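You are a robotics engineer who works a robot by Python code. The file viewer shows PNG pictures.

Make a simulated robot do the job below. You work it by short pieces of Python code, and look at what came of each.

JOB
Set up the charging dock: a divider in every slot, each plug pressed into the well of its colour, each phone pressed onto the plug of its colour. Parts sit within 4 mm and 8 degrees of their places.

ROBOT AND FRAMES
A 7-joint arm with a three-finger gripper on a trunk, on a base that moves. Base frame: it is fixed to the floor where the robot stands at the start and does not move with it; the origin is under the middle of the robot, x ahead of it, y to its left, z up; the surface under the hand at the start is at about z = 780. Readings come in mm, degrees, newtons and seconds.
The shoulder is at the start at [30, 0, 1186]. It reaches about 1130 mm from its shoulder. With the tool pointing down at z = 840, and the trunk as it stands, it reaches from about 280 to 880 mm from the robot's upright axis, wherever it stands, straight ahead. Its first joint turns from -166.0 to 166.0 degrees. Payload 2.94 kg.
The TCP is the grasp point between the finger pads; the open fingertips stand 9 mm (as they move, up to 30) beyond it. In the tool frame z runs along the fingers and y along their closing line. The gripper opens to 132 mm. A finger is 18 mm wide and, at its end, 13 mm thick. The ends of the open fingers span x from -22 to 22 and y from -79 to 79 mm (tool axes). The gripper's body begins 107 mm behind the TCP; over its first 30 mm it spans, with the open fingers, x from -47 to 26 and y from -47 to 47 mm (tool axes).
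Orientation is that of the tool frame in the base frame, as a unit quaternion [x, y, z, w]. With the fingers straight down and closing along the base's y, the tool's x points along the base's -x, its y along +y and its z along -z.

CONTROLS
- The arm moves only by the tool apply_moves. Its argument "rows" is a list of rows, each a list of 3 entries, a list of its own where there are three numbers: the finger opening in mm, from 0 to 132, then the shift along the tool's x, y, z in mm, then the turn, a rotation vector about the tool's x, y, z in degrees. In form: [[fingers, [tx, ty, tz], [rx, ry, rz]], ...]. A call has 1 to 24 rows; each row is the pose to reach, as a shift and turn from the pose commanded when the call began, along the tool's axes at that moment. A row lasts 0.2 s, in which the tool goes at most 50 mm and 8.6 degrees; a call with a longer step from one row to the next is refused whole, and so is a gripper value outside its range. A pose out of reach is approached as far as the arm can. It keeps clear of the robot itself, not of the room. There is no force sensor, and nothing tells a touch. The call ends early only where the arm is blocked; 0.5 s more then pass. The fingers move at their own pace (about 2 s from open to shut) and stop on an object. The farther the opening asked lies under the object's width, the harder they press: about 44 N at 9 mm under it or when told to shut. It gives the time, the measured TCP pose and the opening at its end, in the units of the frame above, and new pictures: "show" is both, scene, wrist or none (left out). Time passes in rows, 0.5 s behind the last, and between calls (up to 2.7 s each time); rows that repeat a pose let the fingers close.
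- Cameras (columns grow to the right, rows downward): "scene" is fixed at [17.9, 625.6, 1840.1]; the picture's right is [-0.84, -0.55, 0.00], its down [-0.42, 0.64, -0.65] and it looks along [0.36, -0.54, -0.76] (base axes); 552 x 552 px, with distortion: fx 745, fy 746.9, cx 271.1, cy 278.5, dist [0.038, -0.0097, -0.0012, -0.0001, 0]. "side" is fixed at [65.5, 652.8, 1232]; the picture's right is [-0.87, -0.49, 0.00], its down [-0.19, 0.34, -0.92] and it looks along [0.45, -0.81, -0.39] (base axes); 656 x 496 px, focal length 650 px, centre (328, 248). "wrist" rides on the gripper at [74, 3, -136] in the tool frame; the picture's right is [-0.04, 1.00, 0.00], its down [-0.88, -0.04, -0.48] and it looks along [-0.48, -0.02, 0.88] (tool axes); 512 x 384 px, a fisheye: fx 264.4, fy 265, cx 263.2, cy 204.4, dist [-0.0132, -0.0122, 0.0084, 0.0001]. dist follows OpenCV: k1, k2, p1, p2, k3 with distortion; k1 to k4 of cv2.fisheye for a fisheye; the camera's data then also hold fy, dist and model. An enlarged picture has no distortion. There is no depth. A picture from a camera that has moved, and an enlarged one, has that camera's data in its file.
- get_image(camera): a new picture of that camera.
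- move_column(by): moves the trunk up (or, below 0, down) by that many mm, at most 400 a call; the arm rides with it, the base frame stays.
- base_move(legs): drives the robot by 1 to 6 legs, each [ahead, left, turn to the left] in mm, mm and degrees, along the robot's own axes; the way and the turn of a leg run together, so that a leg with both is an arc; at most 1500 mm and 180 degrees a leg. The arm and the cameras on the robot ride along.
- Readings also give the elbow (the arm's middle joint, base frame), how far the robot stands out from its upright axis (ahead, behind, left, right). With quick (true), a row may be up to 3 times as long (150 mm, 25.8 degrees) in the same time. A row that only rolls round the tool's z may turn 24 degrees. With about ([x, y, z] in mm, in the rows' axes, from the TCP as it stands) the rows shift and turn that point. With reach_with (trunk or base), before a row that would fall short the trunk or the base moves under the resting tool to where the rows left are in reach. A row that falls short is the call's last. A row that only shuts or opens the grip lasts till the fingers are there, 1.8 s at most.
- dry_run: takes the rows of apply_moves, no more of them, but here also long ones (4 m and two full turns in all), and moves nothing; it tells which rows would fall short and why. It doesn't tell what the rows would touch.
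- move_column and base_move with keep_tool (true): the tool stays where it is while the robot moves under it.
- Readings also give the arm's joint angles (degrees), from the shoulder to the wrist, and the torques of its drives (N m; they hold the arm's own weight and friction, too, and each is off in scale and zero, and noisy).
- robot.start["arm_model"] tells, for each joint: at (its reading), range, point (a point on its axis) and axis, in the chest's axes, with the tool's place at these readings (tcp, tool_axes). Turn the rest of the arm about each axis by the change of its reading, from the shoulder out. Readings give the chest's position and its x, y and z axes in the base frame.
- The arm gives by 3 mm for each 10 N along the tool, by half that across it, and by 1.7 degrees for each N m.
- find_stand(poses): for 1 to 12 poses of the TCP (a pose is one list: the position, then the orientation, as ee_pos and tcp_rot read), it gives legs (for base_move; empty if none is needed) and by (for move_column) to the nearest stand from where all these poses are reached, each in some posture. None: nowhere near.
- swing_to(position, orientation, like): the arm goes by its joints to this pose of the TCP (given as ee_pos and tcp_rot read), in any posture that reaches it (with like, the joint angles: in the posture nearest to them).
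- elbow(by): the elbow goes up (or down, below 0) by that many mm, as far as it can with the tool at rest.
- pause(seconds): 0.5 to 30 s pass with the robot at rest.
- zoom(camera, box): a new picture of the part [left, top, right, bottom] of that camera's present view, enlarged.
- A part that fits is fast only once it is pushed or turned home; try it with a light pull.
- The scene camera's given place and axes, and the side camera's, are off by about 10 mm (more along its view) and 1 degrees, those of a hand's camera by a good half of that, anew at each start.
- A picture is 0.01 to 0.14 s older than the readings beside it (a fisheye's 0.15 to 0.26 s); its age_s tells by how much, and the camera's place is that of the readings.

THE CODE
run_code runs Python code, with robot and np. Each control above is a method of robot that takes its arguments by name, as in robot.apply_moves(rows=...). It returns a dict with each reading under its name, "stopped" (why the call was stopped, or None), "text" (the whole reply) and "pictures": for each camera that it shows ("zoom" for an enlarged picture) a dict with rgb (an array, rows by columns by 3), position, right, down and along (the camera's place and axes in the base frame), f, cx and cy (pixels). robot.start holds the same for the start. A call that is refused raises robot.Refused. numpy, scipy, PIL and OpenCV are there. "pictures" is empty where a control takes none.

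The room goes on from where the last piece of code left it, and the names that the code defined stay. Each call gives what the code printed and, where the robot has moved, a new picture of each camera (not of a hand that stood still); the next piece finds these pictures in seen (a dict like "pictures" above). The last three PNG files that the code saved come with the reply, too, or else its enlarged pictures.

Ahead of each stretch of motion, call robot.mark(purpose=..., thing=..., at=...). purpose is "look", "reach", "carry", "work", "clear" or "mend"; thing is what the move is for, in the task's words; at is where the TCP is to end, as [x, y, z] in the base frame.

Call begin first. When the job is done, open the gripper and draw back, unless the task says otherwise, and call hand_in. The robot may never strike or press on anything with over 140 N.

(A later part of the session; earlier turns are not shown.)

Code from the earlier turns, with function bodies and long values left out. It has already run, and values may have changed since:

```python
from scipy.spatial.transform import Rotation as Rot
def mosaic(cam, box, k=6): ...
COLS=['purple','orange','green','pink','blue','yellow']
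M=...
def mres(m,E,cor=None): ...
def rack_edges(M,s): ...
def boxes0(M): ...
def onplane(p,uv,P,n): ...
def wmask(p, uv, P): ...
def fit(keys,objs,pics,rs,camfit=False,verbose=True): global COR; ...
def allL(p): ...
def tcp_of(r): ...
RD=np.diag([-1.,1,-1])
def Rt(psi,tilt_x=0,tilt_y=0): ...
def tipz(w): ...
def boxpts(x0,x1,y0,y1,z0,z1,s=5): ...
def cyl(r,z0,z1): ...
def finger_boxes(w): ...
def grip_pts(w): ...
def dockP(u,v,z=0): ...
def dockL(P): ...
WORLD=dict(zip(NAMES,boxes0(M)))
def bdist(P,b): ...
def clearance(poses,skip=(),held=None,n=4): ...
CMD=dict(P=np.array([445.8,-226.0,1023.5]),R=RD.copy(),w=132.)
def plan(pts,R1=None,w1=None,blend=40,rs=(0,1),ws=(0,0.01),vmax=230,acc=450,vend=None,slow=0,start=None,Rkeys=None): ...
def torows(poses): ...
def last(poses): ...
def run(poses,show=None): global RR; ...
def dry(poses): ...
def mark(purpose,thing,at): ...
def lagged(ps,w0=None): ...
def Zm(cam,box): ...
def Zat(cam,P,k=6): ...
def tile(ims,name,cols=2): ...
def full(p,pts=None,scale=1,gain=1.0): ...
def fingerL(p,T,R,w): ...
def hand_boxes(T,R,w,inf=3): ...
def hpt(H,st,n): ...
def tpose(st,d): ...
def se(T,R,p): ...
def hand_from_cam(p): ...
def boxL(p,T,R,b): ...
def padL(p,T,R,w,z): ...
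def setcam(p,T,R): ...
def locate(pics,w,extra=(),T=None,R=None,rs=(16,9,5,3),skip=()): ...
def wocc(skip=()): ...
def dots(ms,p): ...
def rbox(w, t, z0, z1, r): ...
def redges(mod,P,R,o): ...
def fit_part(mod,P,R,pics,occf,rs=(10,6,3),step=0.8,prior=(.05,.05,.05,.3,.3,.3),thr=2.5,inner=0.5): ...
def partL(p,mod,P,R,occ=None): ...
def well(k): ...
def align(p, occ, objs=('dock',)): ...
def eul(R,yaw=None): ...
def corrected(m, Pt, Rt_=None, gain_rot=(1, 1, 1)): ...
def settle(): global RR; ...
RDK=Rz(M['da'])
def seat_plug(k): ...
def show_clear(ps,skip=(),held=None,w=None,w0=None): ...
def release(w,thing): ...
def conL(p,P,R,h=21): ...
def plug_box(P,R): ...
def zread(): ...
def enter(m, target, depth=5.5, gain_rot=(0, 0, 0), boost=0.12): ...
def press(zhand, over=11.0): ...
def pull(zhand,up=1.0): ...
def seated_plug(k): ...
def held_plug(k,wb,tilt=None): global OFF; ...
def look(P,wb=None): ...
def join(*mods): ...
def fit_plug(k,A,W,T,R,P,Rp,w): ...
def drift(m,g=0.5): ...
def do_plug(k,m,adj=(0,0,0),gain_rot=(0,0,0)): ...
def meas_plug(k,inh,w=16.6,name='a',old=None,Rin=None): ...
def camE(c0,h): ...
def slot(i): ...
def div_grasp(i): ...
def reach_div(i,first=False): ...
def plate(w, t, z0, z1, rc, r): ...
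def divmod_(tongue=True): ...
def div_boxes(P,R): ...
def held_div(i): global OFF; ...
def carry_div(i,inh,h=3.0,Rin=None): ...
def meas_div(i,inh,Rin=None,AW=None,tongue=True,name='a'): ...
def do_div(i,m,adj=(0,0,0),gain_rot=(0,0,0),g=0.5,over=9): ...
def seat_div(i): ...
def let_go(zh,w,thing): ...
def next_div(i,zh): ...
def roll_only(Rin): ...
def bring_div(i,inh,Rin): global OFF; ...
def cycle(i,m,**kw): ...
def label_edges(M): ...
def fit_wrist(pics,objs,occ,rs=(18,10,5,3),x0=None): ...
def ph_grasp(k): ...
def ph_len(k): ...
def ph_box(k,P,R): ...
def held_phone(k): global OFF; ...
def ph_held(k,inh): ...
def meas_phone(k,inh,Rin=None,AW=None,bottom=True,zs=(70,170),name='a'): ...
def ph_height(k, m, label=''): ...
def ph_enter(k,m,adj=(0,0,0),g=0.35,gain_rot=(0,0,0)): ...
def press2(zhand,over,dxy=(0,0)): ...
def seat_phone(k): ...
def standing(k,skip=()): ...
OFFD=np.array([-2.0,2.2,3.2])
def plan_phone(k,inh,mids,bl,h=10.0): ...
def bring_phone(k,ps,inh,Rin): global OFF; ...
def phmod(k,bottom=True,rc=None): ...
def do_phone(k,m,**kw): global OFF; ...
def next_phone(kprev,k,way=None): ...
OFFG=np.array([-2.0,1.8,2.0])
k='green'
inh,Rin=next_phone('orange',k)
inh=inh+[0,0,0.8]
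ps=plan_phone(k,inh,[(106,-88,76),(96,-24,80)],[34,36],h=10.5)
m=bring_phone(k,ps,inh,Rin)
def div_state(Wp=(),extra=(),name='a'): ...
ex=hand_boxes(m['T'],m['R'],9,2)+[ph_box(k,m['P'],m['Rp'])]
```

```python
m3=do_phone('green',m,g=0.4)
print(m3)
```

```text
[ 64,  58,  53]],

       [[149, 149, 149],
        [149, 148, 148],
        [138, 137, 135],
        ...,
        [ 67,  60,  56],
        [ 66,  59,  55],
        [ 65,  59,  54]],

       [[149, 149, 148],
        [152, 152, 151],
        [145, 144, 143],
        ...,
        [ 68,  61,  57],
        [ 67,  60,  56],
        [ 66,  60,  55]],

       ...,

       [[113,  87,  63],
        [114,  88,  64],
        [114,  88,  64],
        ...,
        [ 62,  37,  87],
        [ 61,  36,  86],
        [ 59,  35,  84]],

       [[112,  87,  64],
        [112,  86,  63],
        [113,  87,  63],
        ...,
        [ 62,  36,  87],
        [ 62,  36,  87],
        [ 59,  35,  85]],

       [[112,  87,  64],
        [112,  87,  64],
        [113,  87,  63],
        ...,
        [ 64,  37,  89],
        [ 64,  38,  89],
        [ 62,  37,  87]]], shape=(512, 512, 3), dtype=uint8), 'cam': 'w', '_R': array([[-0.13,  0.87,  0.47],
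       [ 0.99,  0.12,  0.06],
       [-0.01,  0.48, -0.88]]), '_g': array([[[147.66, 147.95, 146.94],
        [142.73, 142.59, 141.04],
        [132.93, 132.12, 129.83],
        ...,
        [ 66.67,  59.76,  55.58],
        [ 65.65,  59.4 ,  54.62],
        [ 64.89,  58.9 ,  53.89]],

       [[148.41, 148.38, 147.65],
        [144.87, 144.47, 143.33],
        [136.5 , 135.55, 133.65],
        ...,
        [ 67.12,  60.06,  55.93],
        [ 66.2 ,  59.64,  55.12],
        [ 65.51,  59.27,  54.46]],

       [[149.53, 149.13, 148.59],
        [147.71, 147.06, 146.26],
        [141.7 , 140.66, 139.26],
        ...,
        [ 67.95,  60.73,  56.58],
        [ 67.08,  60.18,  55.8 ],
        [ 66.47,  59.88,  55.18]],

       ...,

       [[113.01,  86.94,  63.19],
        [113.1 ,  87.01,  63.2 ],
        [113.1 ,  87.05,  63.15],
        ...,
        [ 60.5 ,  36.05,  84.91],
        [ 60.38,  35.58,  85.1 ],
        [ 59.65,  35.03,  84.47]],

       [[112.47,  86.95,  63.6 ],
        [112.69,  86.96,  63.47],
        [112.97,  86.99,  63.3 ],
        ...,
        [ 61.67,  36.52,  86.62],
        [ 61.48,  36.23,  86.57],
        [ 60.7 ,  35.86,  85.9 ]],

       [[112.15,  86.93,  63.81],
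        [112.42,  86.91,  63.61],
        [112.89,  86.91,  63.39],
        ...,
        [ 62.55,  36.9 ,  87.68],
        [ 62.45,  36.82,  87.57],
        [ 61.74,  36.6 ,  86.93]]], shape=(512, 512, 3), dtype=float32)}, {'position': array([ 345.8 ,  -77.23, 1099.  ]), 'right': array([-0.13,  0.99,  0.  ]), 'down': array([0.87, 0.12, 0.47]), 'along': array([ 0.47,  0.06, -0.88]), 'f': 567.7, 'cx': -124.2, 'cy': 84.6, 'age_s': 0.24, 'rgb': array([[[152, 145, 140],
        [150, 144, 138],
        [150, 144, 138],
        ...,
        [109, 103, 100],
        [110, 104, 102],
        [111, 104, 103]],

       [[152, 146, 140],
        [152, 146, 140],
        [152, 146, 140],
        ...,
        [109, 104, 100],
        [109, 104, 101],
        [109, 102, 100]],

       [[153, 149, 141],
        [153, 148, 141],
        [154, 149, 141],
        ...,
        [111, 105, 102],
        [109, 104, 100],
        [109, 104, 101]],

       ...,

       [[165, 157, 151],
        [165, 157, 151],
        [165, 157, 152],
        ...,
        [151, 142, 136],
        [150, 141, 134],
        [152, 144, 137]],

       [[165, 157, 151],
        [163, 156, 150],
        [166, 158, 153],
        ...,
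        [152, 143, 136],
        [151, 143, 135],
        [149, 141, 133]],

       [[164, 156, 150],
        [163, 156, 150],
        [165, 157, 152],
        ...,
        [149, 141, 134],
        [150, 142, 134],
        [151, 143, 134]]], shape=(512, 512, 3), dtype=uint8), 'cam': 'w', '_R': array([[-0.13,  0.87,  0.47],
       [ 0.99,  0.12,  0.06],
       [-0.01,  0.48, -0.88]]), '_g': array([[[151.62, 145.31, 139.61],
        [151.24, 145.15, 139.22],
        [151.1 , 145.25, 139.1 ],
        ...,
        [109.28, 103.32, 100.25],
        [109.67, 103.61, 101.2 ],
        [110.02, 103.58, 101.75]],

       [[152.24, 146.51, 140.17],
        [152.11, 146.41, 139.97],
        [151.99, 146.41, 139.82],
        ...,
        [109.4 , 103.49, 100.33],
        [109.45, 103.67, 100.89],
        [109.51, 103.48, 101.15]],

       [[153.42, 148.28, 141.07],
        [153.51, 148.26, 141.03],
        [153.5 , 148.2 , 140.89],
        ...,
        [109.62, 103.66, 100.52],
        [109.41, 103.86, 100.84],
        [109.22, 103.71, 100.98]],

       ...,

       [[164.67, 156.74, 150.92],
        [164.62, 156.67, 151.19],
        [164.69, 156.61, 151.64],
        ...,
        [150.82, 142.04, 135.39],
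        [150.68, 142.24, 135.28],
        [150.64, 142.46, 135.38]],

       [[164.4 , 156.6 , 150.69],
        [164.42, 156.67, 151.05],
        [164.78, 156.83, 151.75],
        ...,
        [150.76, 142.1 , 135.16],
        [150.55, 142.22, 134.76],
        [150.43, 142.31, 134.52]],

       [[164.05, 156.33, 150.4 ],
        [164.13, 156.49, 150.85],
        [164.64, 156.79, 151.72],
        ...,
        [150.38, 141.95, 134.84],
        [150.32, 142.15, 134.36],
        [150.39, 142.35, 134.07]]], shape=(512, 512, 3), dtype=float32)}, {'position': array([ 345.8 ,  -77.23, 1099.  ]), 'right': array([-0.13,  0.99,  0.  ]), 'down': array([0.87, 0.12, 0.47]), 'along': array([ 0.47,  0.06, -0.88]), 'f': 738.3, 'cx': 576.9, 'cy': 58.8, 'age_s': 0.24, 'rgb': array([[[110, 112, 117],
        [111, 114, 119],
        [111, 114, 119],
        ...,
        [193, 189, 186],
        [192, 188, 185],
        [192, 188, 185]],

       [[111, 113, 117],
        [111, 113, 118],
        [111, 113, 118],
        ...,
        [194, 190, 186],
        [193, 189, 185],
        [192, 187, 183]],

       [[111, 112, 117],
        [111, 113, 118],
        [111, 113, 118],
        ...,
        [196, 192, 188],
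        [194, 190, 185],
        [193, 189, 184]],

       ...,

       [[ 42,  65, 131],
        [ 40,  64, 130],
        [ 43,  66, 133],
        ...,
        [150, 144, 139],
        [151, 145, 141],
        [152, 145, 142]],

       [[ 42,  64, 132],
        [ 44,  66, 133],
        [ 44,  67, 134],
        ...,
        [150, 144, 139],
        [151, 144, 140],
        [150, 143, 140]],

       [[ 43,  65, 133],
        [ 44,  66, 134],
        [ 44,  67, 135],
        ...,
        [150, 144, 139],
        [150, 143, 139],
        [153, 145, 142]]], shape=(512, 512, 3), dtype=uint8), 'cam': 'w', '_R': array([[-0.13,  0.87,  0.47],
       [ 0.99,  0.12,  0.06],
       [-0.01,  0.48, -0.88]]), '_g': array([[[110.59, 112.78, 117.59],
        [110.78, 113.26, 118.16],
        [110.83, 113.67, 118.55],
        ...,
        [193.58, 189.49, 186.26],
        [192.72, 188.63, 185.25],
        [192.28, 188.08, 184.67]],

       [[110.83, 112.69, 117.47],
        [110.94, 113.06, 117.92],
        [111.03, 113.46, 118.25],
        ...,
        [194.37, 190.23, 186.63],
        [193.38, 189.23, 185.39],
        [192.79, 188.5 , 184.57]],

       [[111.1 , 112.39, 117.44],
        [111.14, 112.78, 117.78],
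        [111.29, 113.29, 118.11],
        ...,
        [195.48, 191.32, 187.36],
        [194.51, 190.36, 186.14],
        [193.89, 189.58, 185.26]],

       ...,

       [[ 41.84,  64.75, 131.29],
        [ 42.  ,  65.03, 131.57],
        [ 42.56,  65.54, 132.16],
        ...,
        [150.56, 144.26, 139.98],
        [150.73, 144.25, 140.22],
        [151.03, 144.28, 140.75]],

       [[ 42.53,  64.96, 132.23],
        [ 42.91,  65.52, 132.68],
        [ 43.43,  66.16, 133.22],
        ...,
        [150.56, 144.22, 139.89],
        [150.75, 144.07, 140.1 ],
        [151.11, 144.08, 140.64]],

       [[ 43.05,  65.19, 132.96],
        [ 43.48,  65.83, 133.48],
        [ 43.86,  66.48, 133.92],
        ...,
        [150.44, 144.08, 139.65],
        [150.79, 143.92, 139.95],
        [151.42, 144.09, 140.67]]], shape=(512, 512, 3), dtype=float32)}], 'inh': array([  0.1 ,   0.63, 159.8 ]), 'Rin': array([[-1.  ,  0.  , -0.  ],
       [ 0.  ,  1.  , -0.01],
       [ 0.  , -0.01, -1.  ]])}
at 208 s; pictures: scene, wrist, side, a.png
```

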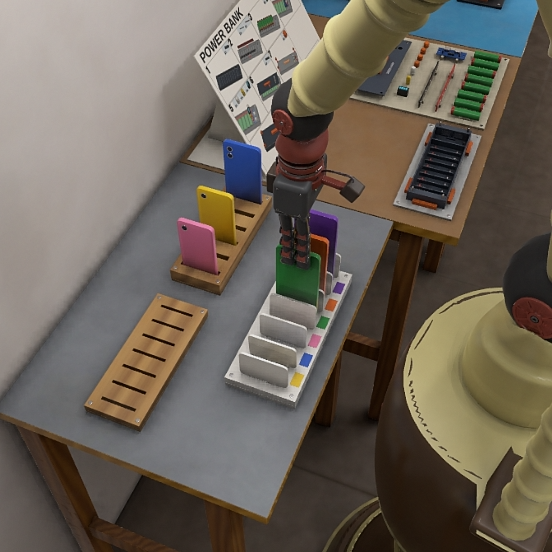

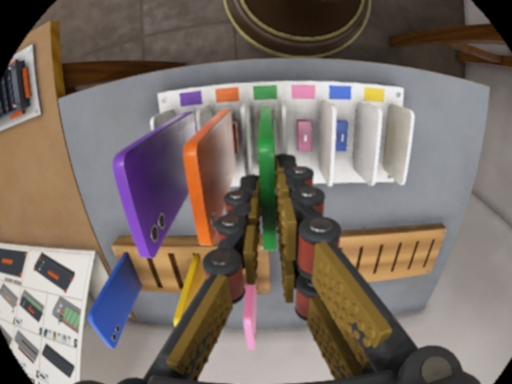

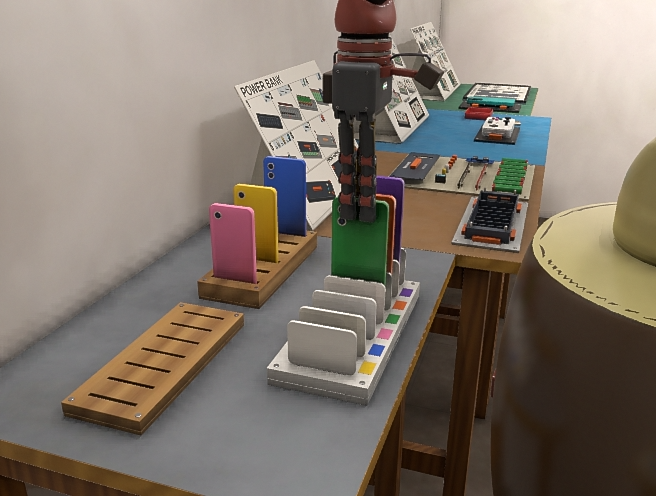

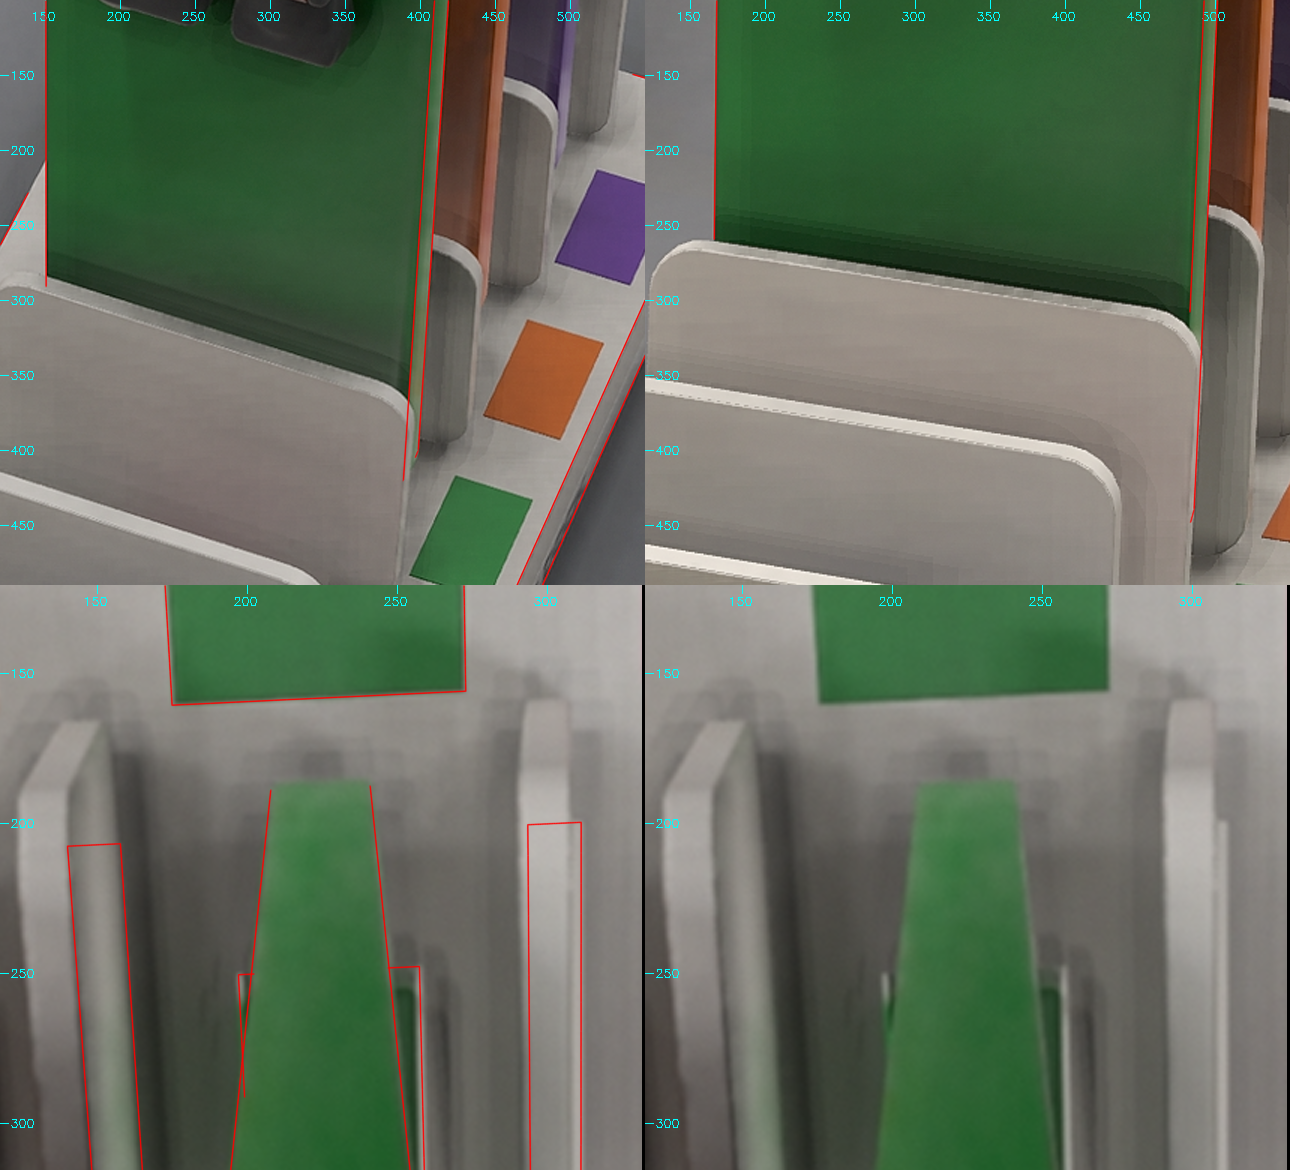

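```python
print(RDK.T@(m3['P']-well('green')), dockL(m3['P']))
```

```text
[-0.08 -0.03  8.32] [ -0.08 -21.03   8.32]
at 208 s; pictures: none, as the robot has not moved
```

```python
k='pink'
inh,Rin=next_phone('green',k)
print(inh,eul(Rin))
inh=inh+[0,0,0.8]
_=standing('green')
ps=plan_phone(k,inh,[(100,-45,76),(96,18,80)],[30,34],h=10.5)
```

```text
t=208.6 n=1 pos [416.7 -64.8 973.2] err [-1.75  2.63  4.41] rot err [0.09 0.24 0.  ] w 17.6 stopped None
rows 11 [(('fingers', 'dpgreen'), 4.0), (('fingers', 'phpink'), 5.8), (('fingers', 'dporange'), 15.7), (('fingers', 'phyellow'), 42.9), (('fingers', 'dppurple'), 48.7)]
t=211.3 n=11 pos [619.3 -57.6 930. ] err [-1.52  2.49  2.85] rot err [-0.11 -0.01 -0.01] w 20.0 stopped None
t=212.4 n=1 pos [618.5 -56.7 930.2] err [-2.32  3.39  3.05] rot err [-0.12  0.1  -0.01] w 8.4 stopped None
hand [618.97 -58.19 929.32] off [-1.85  1.9   2.17] rot [-0.28 -0.15 -0.02] n 2134 med 0.42
phone [ -0.29   0.69 -23.41] rot [0.49 0.02 0.06] rot in hand [-0.79  0.11 -0.07] [('scene', 214, 0.08), ('scene', 205, 0.09), ('side', 188, 0.11), ('side', 129, 0.17), ('w', 174, 0.33)] in hand [  0.71   1.39 143.75]
[  0.71   1.39 143.75] [ -15.93 -179.11    1.22]
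green standing: end from plug top [ 0.26 -1.11 -0.03] top [ 0.16 -1.07 -0.03] rot [-0.02 -0.04  0.33] [('scene', 488, 0.24), ('scene', 473, 0.24), ('side', 240, 0.27), ('side', 334, 0.17)]
rows 6 [(('held', 'dv3'), 17.0), (('held', 'dv4'), 18.4), (('held', 'dpgreen'), 24.8), (('fingers', 'dpgreen'), 28.1), (('held', 'dv2'), 30.4)]
all rows 11
at 212 s; pictures: scene, wrist, side, a.png
```

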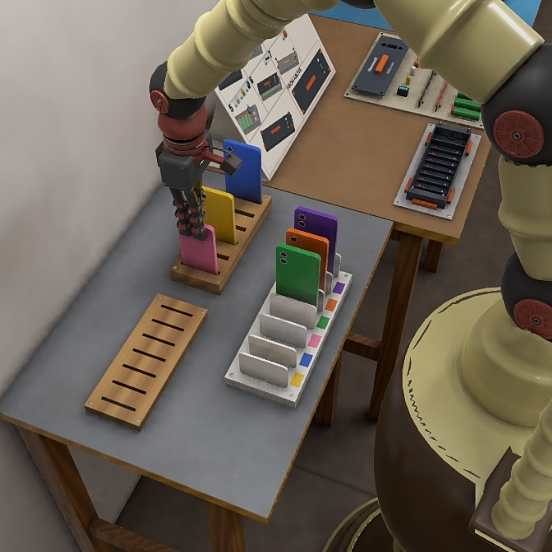

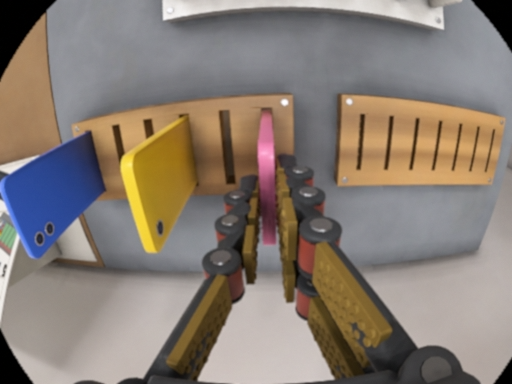

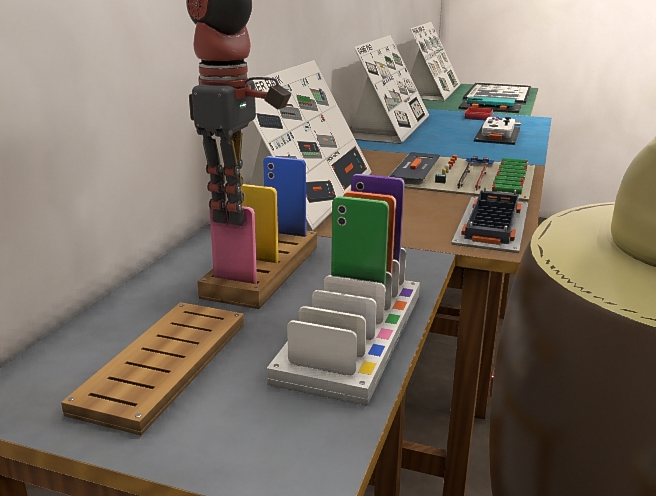

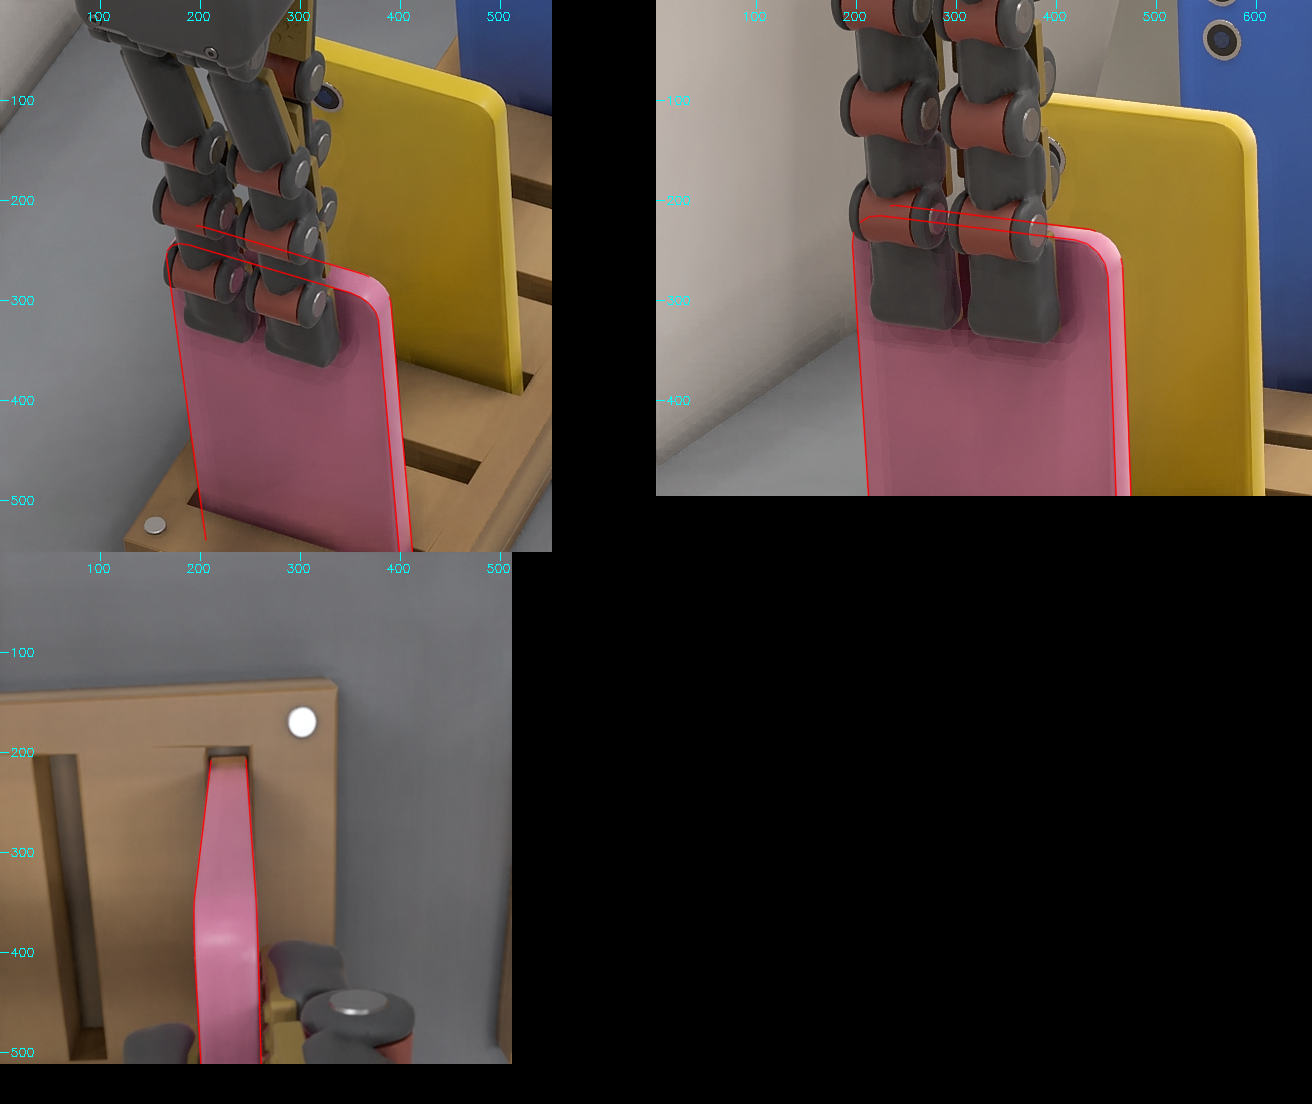

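```python
ps2=plan_phone(k,inh,[(100,21,80)],[45],h=10.5)
for P,R_,w in ps2: print(np.round(dockL(P+OFFD+R_@inh),1))
```

```text
rows 6 [(('held', 'dv3'), 15.8), (('held', 'dv4'), 16.5), (('fingers', 'dpgreen'), 26.1), (('held', 'dpgreen'), 31.5), (('held', 'prack'), 47.6)]
all rows 11
[199.4 -48.2  -5.7]
[198.9 -47.9  23. ]
[179.5 -34.4  50.2]
[149.8 -13.7  61.4]
[119.1   6.1  71.8]
[83.8 18.3 76.9]
[46.  21.  75.7]
[ 9.7 21.  67.2]
[-0.  21.  38.9]
[-0.  21.  23.9]
[-0.  21.  18.5]
at 212 s; pictures: none, as the robot has not moved
```

```python
m=bring_phone(k,ps2,inh,Rin)
```

```text
t=215.2 n=11 pos [408.7 -24.8 965.6] err [-3.67  2.09  2.76] rot err [-0.24  0.09  0.12] w 8.4 stopped None
rest 215.7 pos [408.6, -24.7, 965.7] err [-3.77  2.19  2.86] w 8.4 q [3.7, -7.2, 41.5, 115.5, -0.2, 30.1, -13.7] tau [-0.21, -15.37, -20.32, -7.94, 0.12, -0.02, -0.07]
hand [409.47 -24.28 966.45] off [-2.9  2.6  3.6] rot [-0.39 -0.05  0.03] n 2098 med 0.57
prediction [-0.87 -0.45 10.9 ] [0.4  0.14 0.1 ]
phone end from plug top [-0.94 -0.51 10.62] rot [ 0.35 -0.03  0.11] [('scene', 287, 0.22), ('scene', 254, 0.2), ('side', 185, 0.19), ('side', 146, 0.18), ('w', 236, 0.32)] in hand [  0.78   1.33 144.82] [-0.75 -0.05 -0.07]
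at 216 s; pictures: scene, wrist, side, a.png
```

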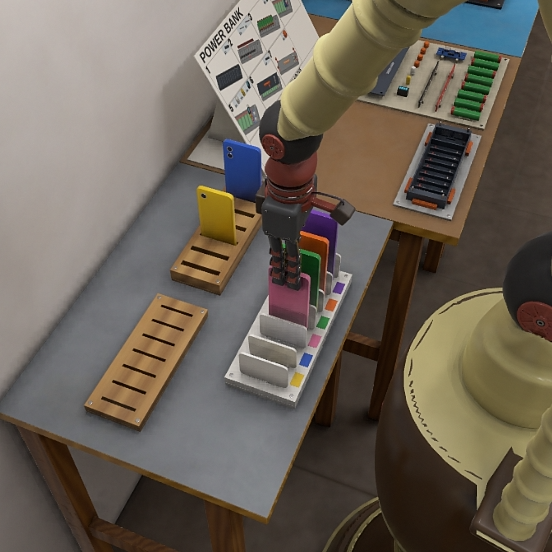

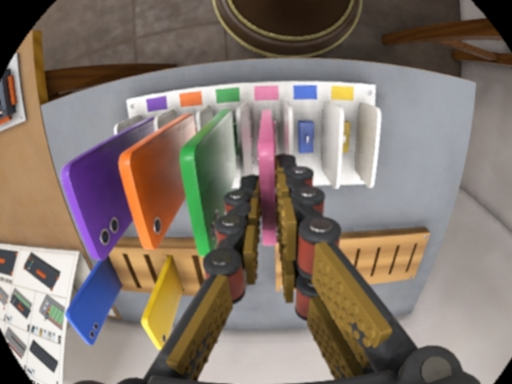

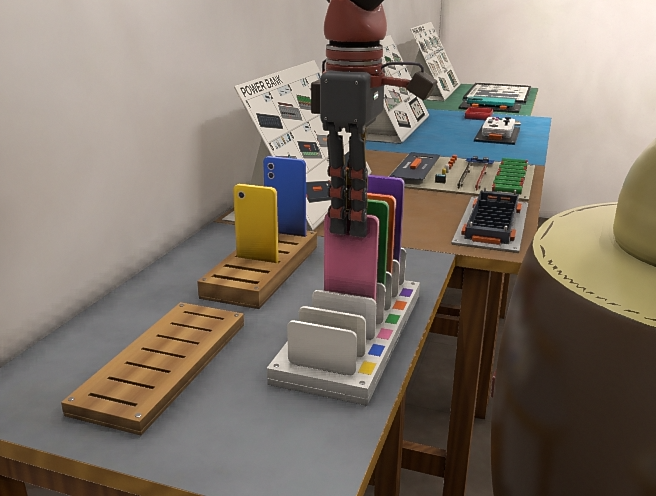

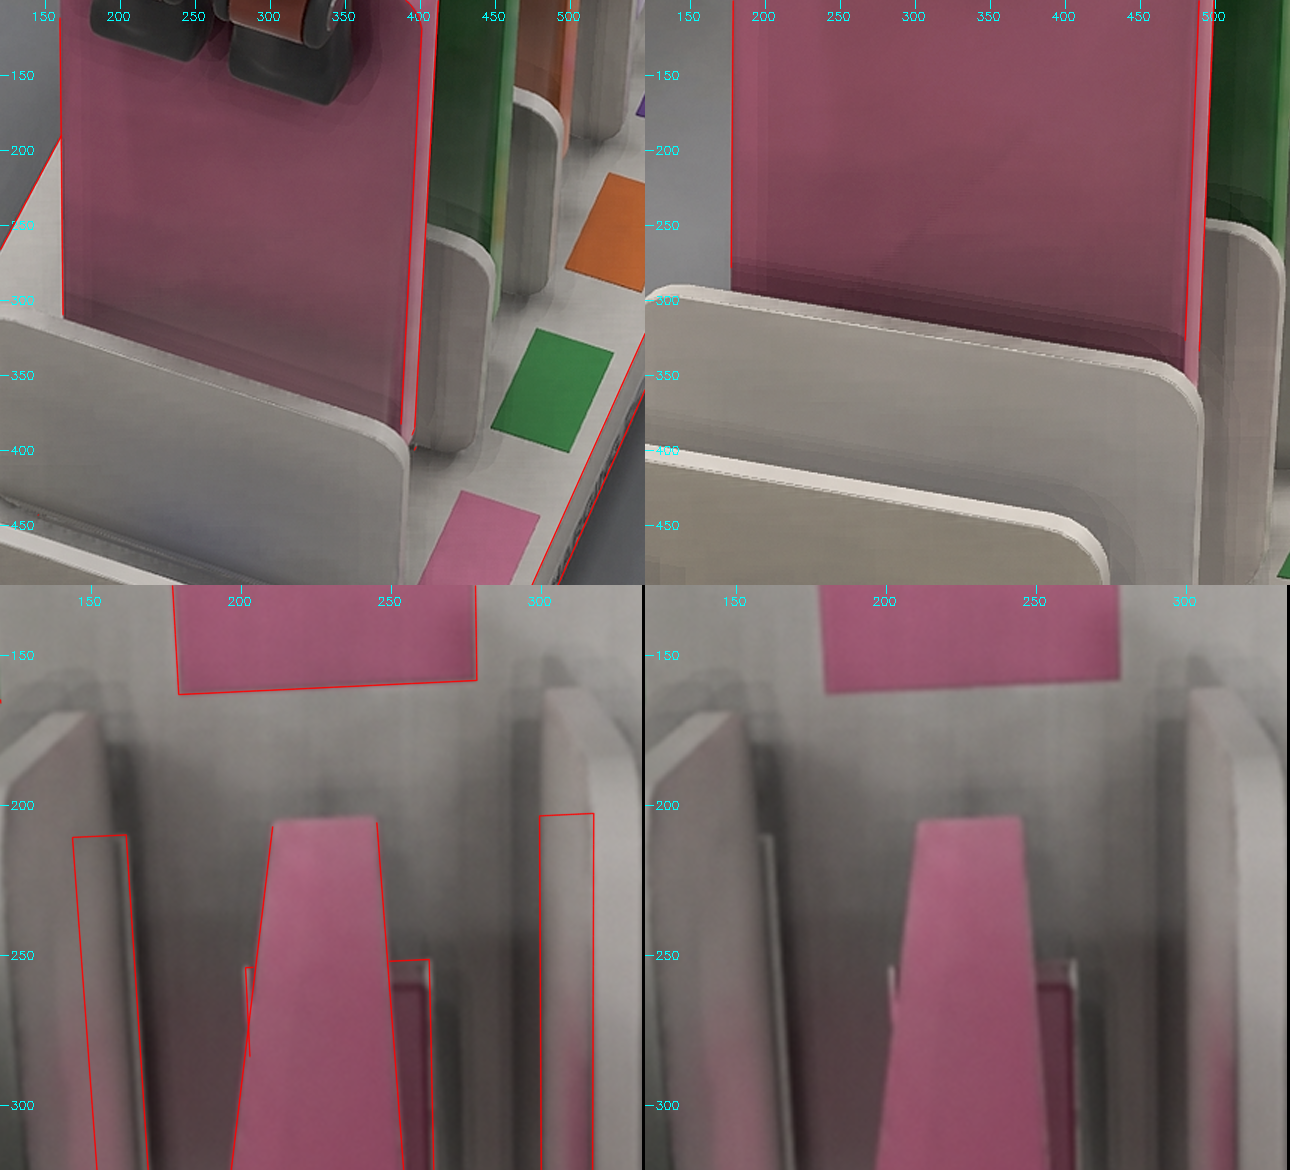

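```python
m3=do_phone('pink',m,g=0.4)
print(None if m3 is None else dockL(m3['P']))
```

```text
t=217.2 n=5 pos [410.1 -22.7 957.4] err [-2.87  3.4   3.78] rot err [-0.25  0.21  0.12] w 8.4 stopped None
entered by about 4.1 of 5.0
left to go by reading 2.3237672142710153
t=218.2 n=4 pos [410.5 -23.5 955.9] err [-2.47  2.6  13.08] rot err [-0.05  0.57  0.12] w 8.4 stopped None
pressed: tau [0.08, -7.18, -10.47, -3.28, 0.05, -1.52, 0.01]
pressed reading 955.9 expected 955.076232785729
t=219.3 n=4 pos [409.6 -23.2 956.3] err [-3.37  2.9   2.38] rot err [-0.14  0.33  0.  ] w 8.4 stopped None
pull: rose 0.4 tau [-0.49, -18.56, -21.61, -8.41, 0.21, -0.41, -0.01]
rest 219.8 pos [409.5, -23.2, 956.3] err [-3.47  2.9   2.38] w 8.4 q [3.4, -6.1, 42.2, 114.9, -0.6, 29.0, -13.0] tau [-0.86, -18.77, -22.17, -9.16, 0.19, -0.44, 0.0]
rose in all 0.39999999999997726
hand [410.91 -22.93 956.1 ] off [-2.06  3.18  2.18] rot [-0.53  0.23  0.03] n 2047 med 0.59
prediction [-0.05  0.36  0.28] [0.26 0.27 0.11]
phone end from plug top [-0.03  0.08  0.23] rot [0.12 0.24 0.09] [('scene', 259, 0.17), ('scene', 246, 0.14), ('side', 173, 0.11), ('side', 146, 0.2), ('w', 238, 0.28)] in hand [  0.76   1.05 144.88] [-0.61 -0.08 -0.06]
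[-0.03 21.08  8.23]
at 220 s; pictures: scene, wrist, side, a.png
```

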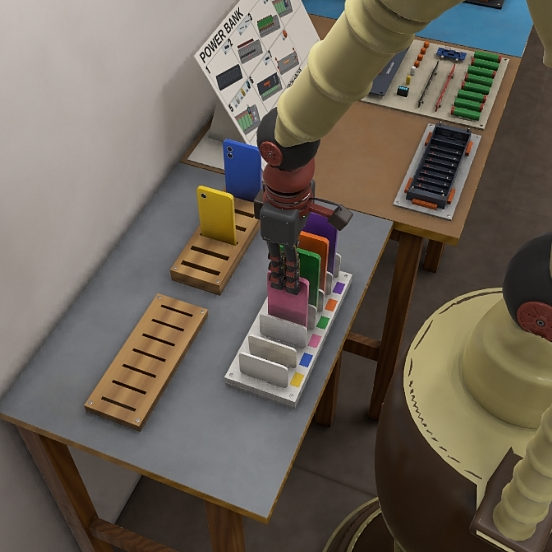

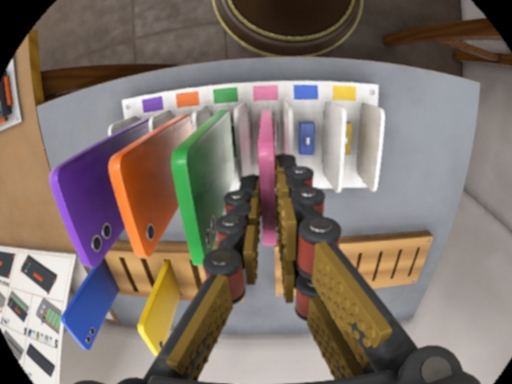

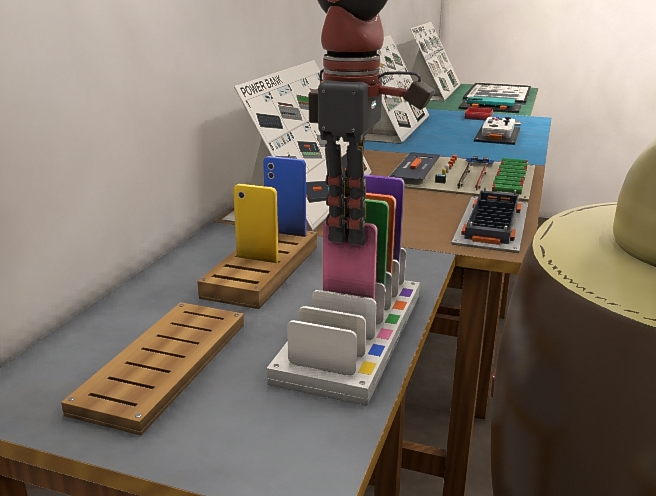

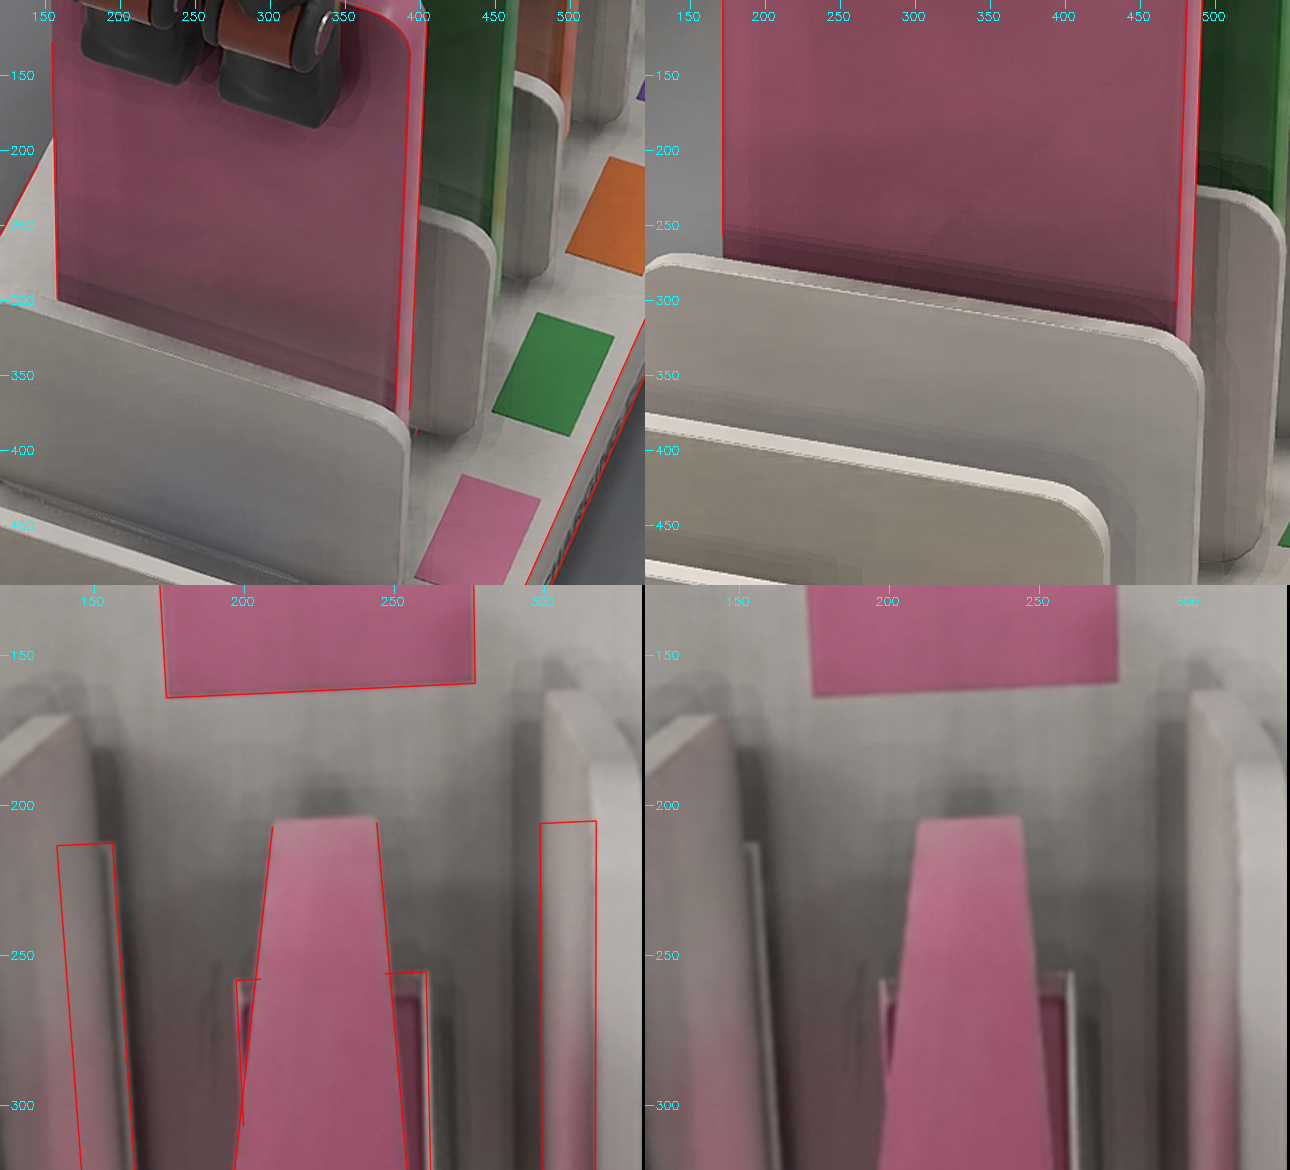

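```python
seat_phone('pink')
k='blue'
G=ph_grasp(k); R=Rt(M['qa']); p1=CMD['P']+[0,0,60]; up=G-OFFG+[0,0,55]; up[2]=max(up[2],995)
print(G,dockL(G),p1,up,[ (c,ph_len(c)+811) for c in COLS])
for way in ([],[dockP(80,-40,1025-803)]):
    ps=plan([p1]+way+[up,G-OFFG],R,20,blend=[26]+[50]*len(way)+[30],ws=(0.3,0.5),vend=45,slow=14)
    show_clear(ps,skip=('table',),w0=18)
    for P,R_,w in ps: print('  ',np.round(dockL(P+OFFG),1),round(float(w),1))
print(list(WORLD))
```

```text
[ 653.79 -255.17  949.24] [ 199.94 -249.98  146.25] [ 412.97  -26.1  1013.92] [ 655.79 -256.97 1002.24] [('purple', np.float64(974.0569108230759)), ('orange', np.float64(960.9891737885714)), ('green', np.float64(967.0344442569598)), ('pink', np.float64(950.9805292808555)), ('blue', np.float64(971.0713046693753)), ('yellow', np.float64(956.9725605664198))]
rows 13 [(('fingers', 'dppink'), 4.3), (('fingers', 'phblue'), 5.8), (('fingers', 'dpgreen'), 8.8), (('fingers', 'dporange'), 25.0), (('fingers', 'dppurple'), 28.0)]
   [  1.4  19.9 164.9] 0.0
   [  1.8  19.3 194.7] 0.0
   [ 22.3  -8.6 211.7] 0.0
   [ 48.7 -44.4 210.1] 0.2
   [ 75.  -80.2 208.6] 10.6
   [ 101.3 -116.   207.1] 20.0
   [ 127.7 -151.7  205.5] 20.0
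   [ 154.  -187.5  204. ] 20.0
   [ 180.3 -223.3  202.4] 20.0
   [ 198.7 -248.3  184.9] 20.0
   [ 199.9 -250.   163.3] 20.0
   [ 199.9 -250.   154. ] 20.0
   [ 199.9 -250.   146.2] 20.0
rows 13 [(('fingers', 'dppink'), 4.7), (('fingers', 'phblue'), 5.8), (('fingers', 'dpgreen'), 9.4), (('fingers', 'poster'), 33.3), (('body', 'poster'), 34.8)]
   [  1.4  19.9 165.2] 0.0
   [  2.1  19.4 195.7] 0.0
   [ 29.6  -1.3 217. ] 0.0
   [ 64.1 -29.9 221. ] 0.2
   [ 92.8 -64.6 220.8] 10.5
   [ 115.8 -103.1  217. ] 20.0
   [ 138.1 -142.   212.8] 20.0
   [ 160.4 -181.   208.7] 20.0
   [ 182.7 -219.9  204.5] 20.0
   [ 198.7 -247.9  186.1] 20.0
   [ 199.9 -250.   163.7] 20.0
   [ 199.9 -250.   154.1] 20.0
   [ 199.9 -250.   146.2] 20.0
['dock', 'drack', 'prack', 'phblue', 'phyellow', 'wall', 'table', 'poster', 'plblue', 'cnblue', 'plyellow', 'cnyellow', 'plgreen', 'cngreen', 'plorange', 'cnorange', 'plpink', 'cnpink', 'plpurple', 'cnpurple', 'dv0', 'dv1', 'dv2', 'dv3', 'dv4', 'dv5', 'dv6', 'dppurple', 'dporange', 'dpgreen', 'dppink']
at 220 s; pictures: none, as the robot has not moved
```

```python
inh,Rin=next_phone('pink',k,way=[dockP(80,-40,1025-803)])
inh=inh+[0,0,0.8]
_=standing('pink')
ps=plan_phone(k,inh,[(108,-240,76),(104,60,80)],[38,42],h=10.5)
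for P,R_,w in ps: print(np.round(dockL(P+OFFD+R_@inh),1))
```

```text
t=221.2 n=1 pos [409.4 -24.1 956.4] err [-3.57  2.    2.48] rot err [-0.23 -0.02  0.  ] w 17.8 stopped None
rows 13 [(('fingers', 'dppink'), 4.7), (('fingers', 'phblue'), 5.8), (('fingers', 'dpgreen'), 9.4), (('fingers', 'poster'), 33.3), (('body', 'poster'), 34.8)]
t=225.0 n=13 pos [ 653.9 -255.4  950.2] err [-1.89  1.57  2.96] rot err [0.1  0.12 0.1 ] w 19.9 stopped None
t=225.9 n=1 pos [ 654.2 -256.   949.4] err [-1.59  0.97  2.16] rot err [0.1  0.12 0.1 ] w 8.4 stopped None
hand [ 651.44 -256.33  949.6 ] off [-4.34  0.64  2.36] rot [ 0.13 -0.72  0.02] n 2680 med 0.49
phone [ -0.19   0.61 -23.82] rot [0.65 0.04 0.11] rot in hand [-0.64  0.78 -0.07] [('scene', 266, 0.26), ('scene', 259, 0.15), ('side', 153, 0.27), ('side', 160, 0.2), ('w', 200, 0.89)] in hand [ -0.22   1.32 164.47]
pink standing: end from plug top [ 0.45 -1.3   0.05] top [ 0.46 -0.47  0.05] rot [-0.34  0.    0.34] [('scene', 438, 0.18), ('scene', 419, 0.19), ('side', 208, 0.23), ('side', 268, 0.19)]
rows 12 [(('held', 'dv4'), 16.7), (('held', 'dv5'), 18.0), (('held', 'phyellow'), 21.1), (('held', 'dppink'), 26.3), (('held', 'dpgreen'), 30.7)]
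all rows 17
[ 200.2 -248.3   -5.3]
[ 199.  -248.1   25.5]
[ 172.7 -245.8   52.3]
[ 136.  -242.    65.7]
[ 109.6 -217.6   75.6]
[ 107.2 -178.4   76.8]
[ 106.7 -139.1   77.3]
[106.1 -99.7  77.9]
[105.6 -60.4  78.4]
[105.1 -21.   78.9]
[104.5  18.3  79.4]
[89.7 53.2 78.8]
[52.  61.5 76. ]
[13.5 62.6 69.8]
[-0.  63.  40.8]
[-0.  63.  24.3]
[-0.  63.  18.5]
at 226 s; pictures: scene, wrist, side, a.png
```

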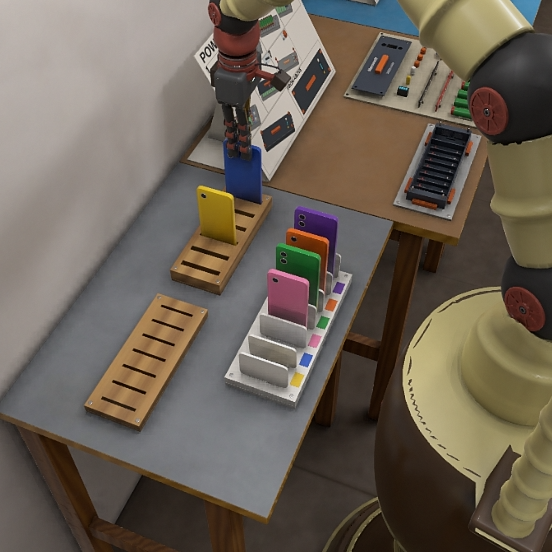

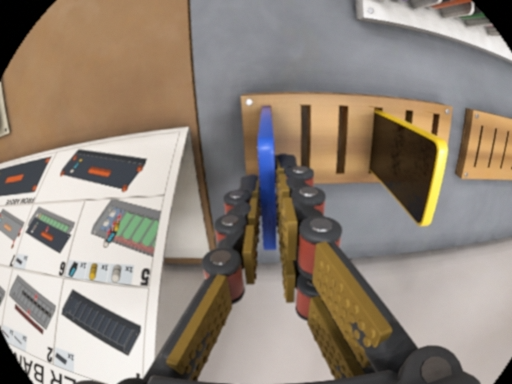

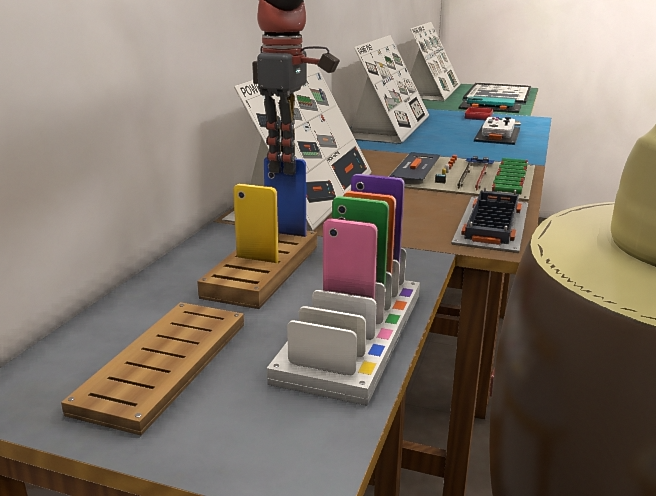

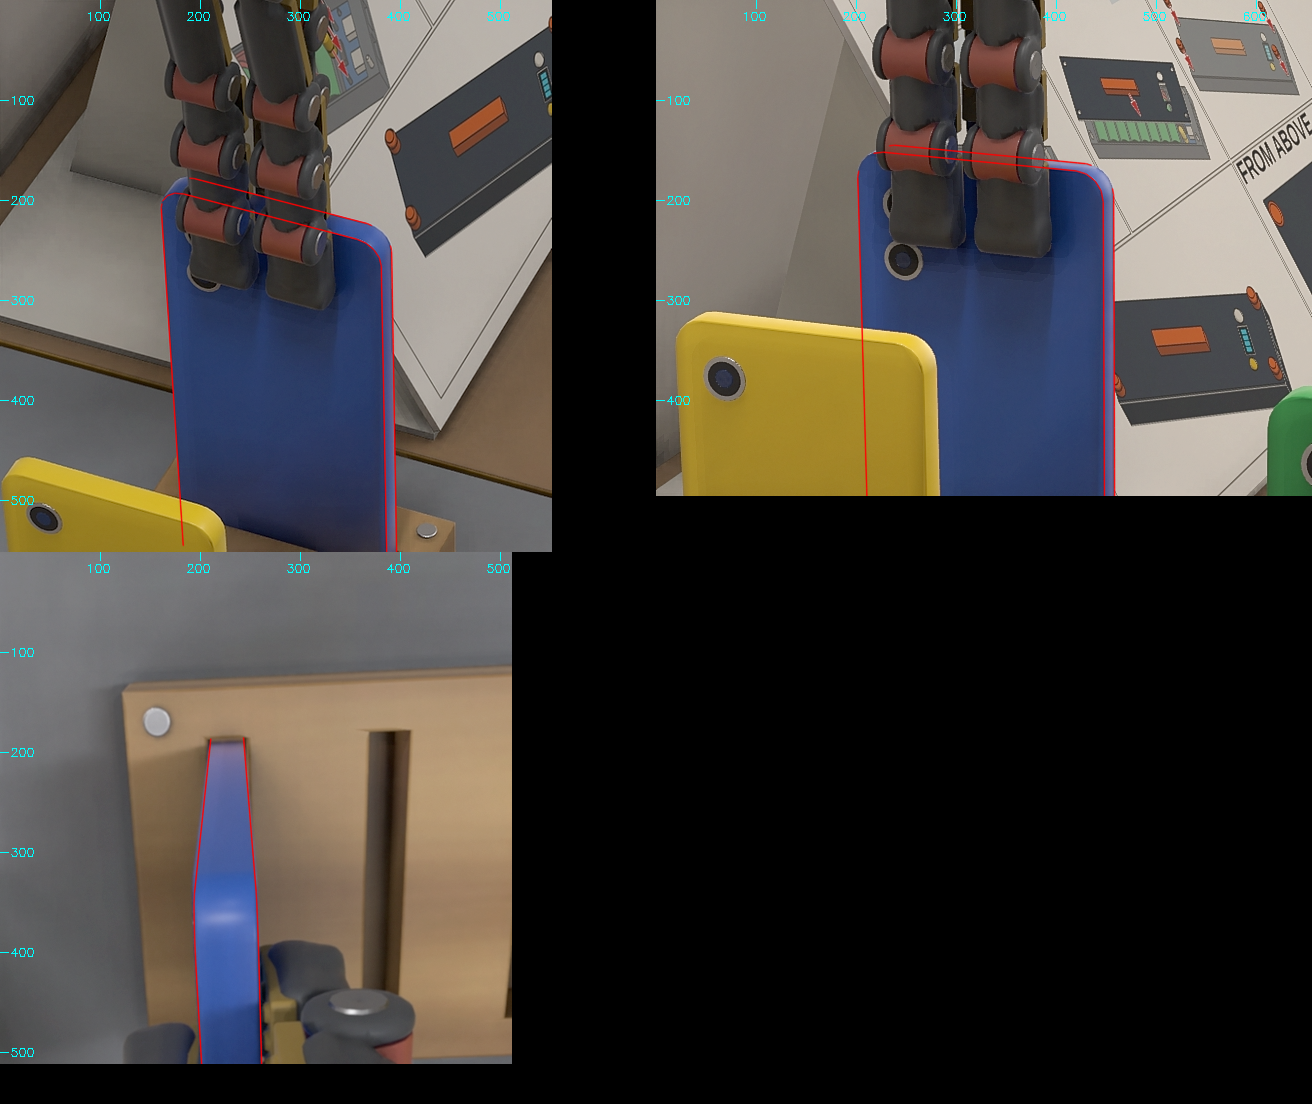

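```python
Rin=Rot.from_rotvec([-0.64,0.1,-0.07],degrees=True).as_matrix()@RD
inh=np.array([0.2,1.2,inh[2]])
ps=plan_phone(k,inh,[(106,-240,76),(102,60,80)],[38,42],h=10.5)
m=bring_phone(k,ps,inh,Rin)
```

```text
rows 12 [(('held', 'dv4'), 16.7), (('held', 'dv5'), 18.0), (('held', 'phyellow'), 23.2), (('held', 'dppink'), 24.8), (('held', 'dpgreen'), 28.7)]
all rows 17
t=230.5 n=17 pos [402.3  16.  987.9] err [-2.17  1.44  4.34] rot err [-0.02  0.23  0.12] w 8.4 stopped None
rest 231.0 pos [402.3, 16.1, 987.9] err [-2.17  1.54  4.34] w 8.4 q [-2.3, -9.9, 40.3, 116.8, 0.1, 32.8, -7.9] tau [-0.36, -15.13, -19.93, -8.33, 0.1, 0.01, -0.06]
hand [402.82  16.07 986.66] off [-1.65  1.52  3.1 ] rot [-0.26  0.04  0.12] n 2365 med 0.52
prediction [-0.02 -1.46 10.4 ] [0.39 0.18 0.19]
phone end from plug top [ 0.2  -1.53 10.9 ] rot [ 0.31 -0.01  0.23] [('scene', 369, 0.17), ('scene', 337, 0.12), ('side', 215, 0.3), ('side', 197, 0.28), ('w', 276, 0.24)] in hand [ -0.01   1.13 164.77] [-0.57 -0.1  -0.11]
at 231 s; pictures: scene, wrist, side, a.png
```

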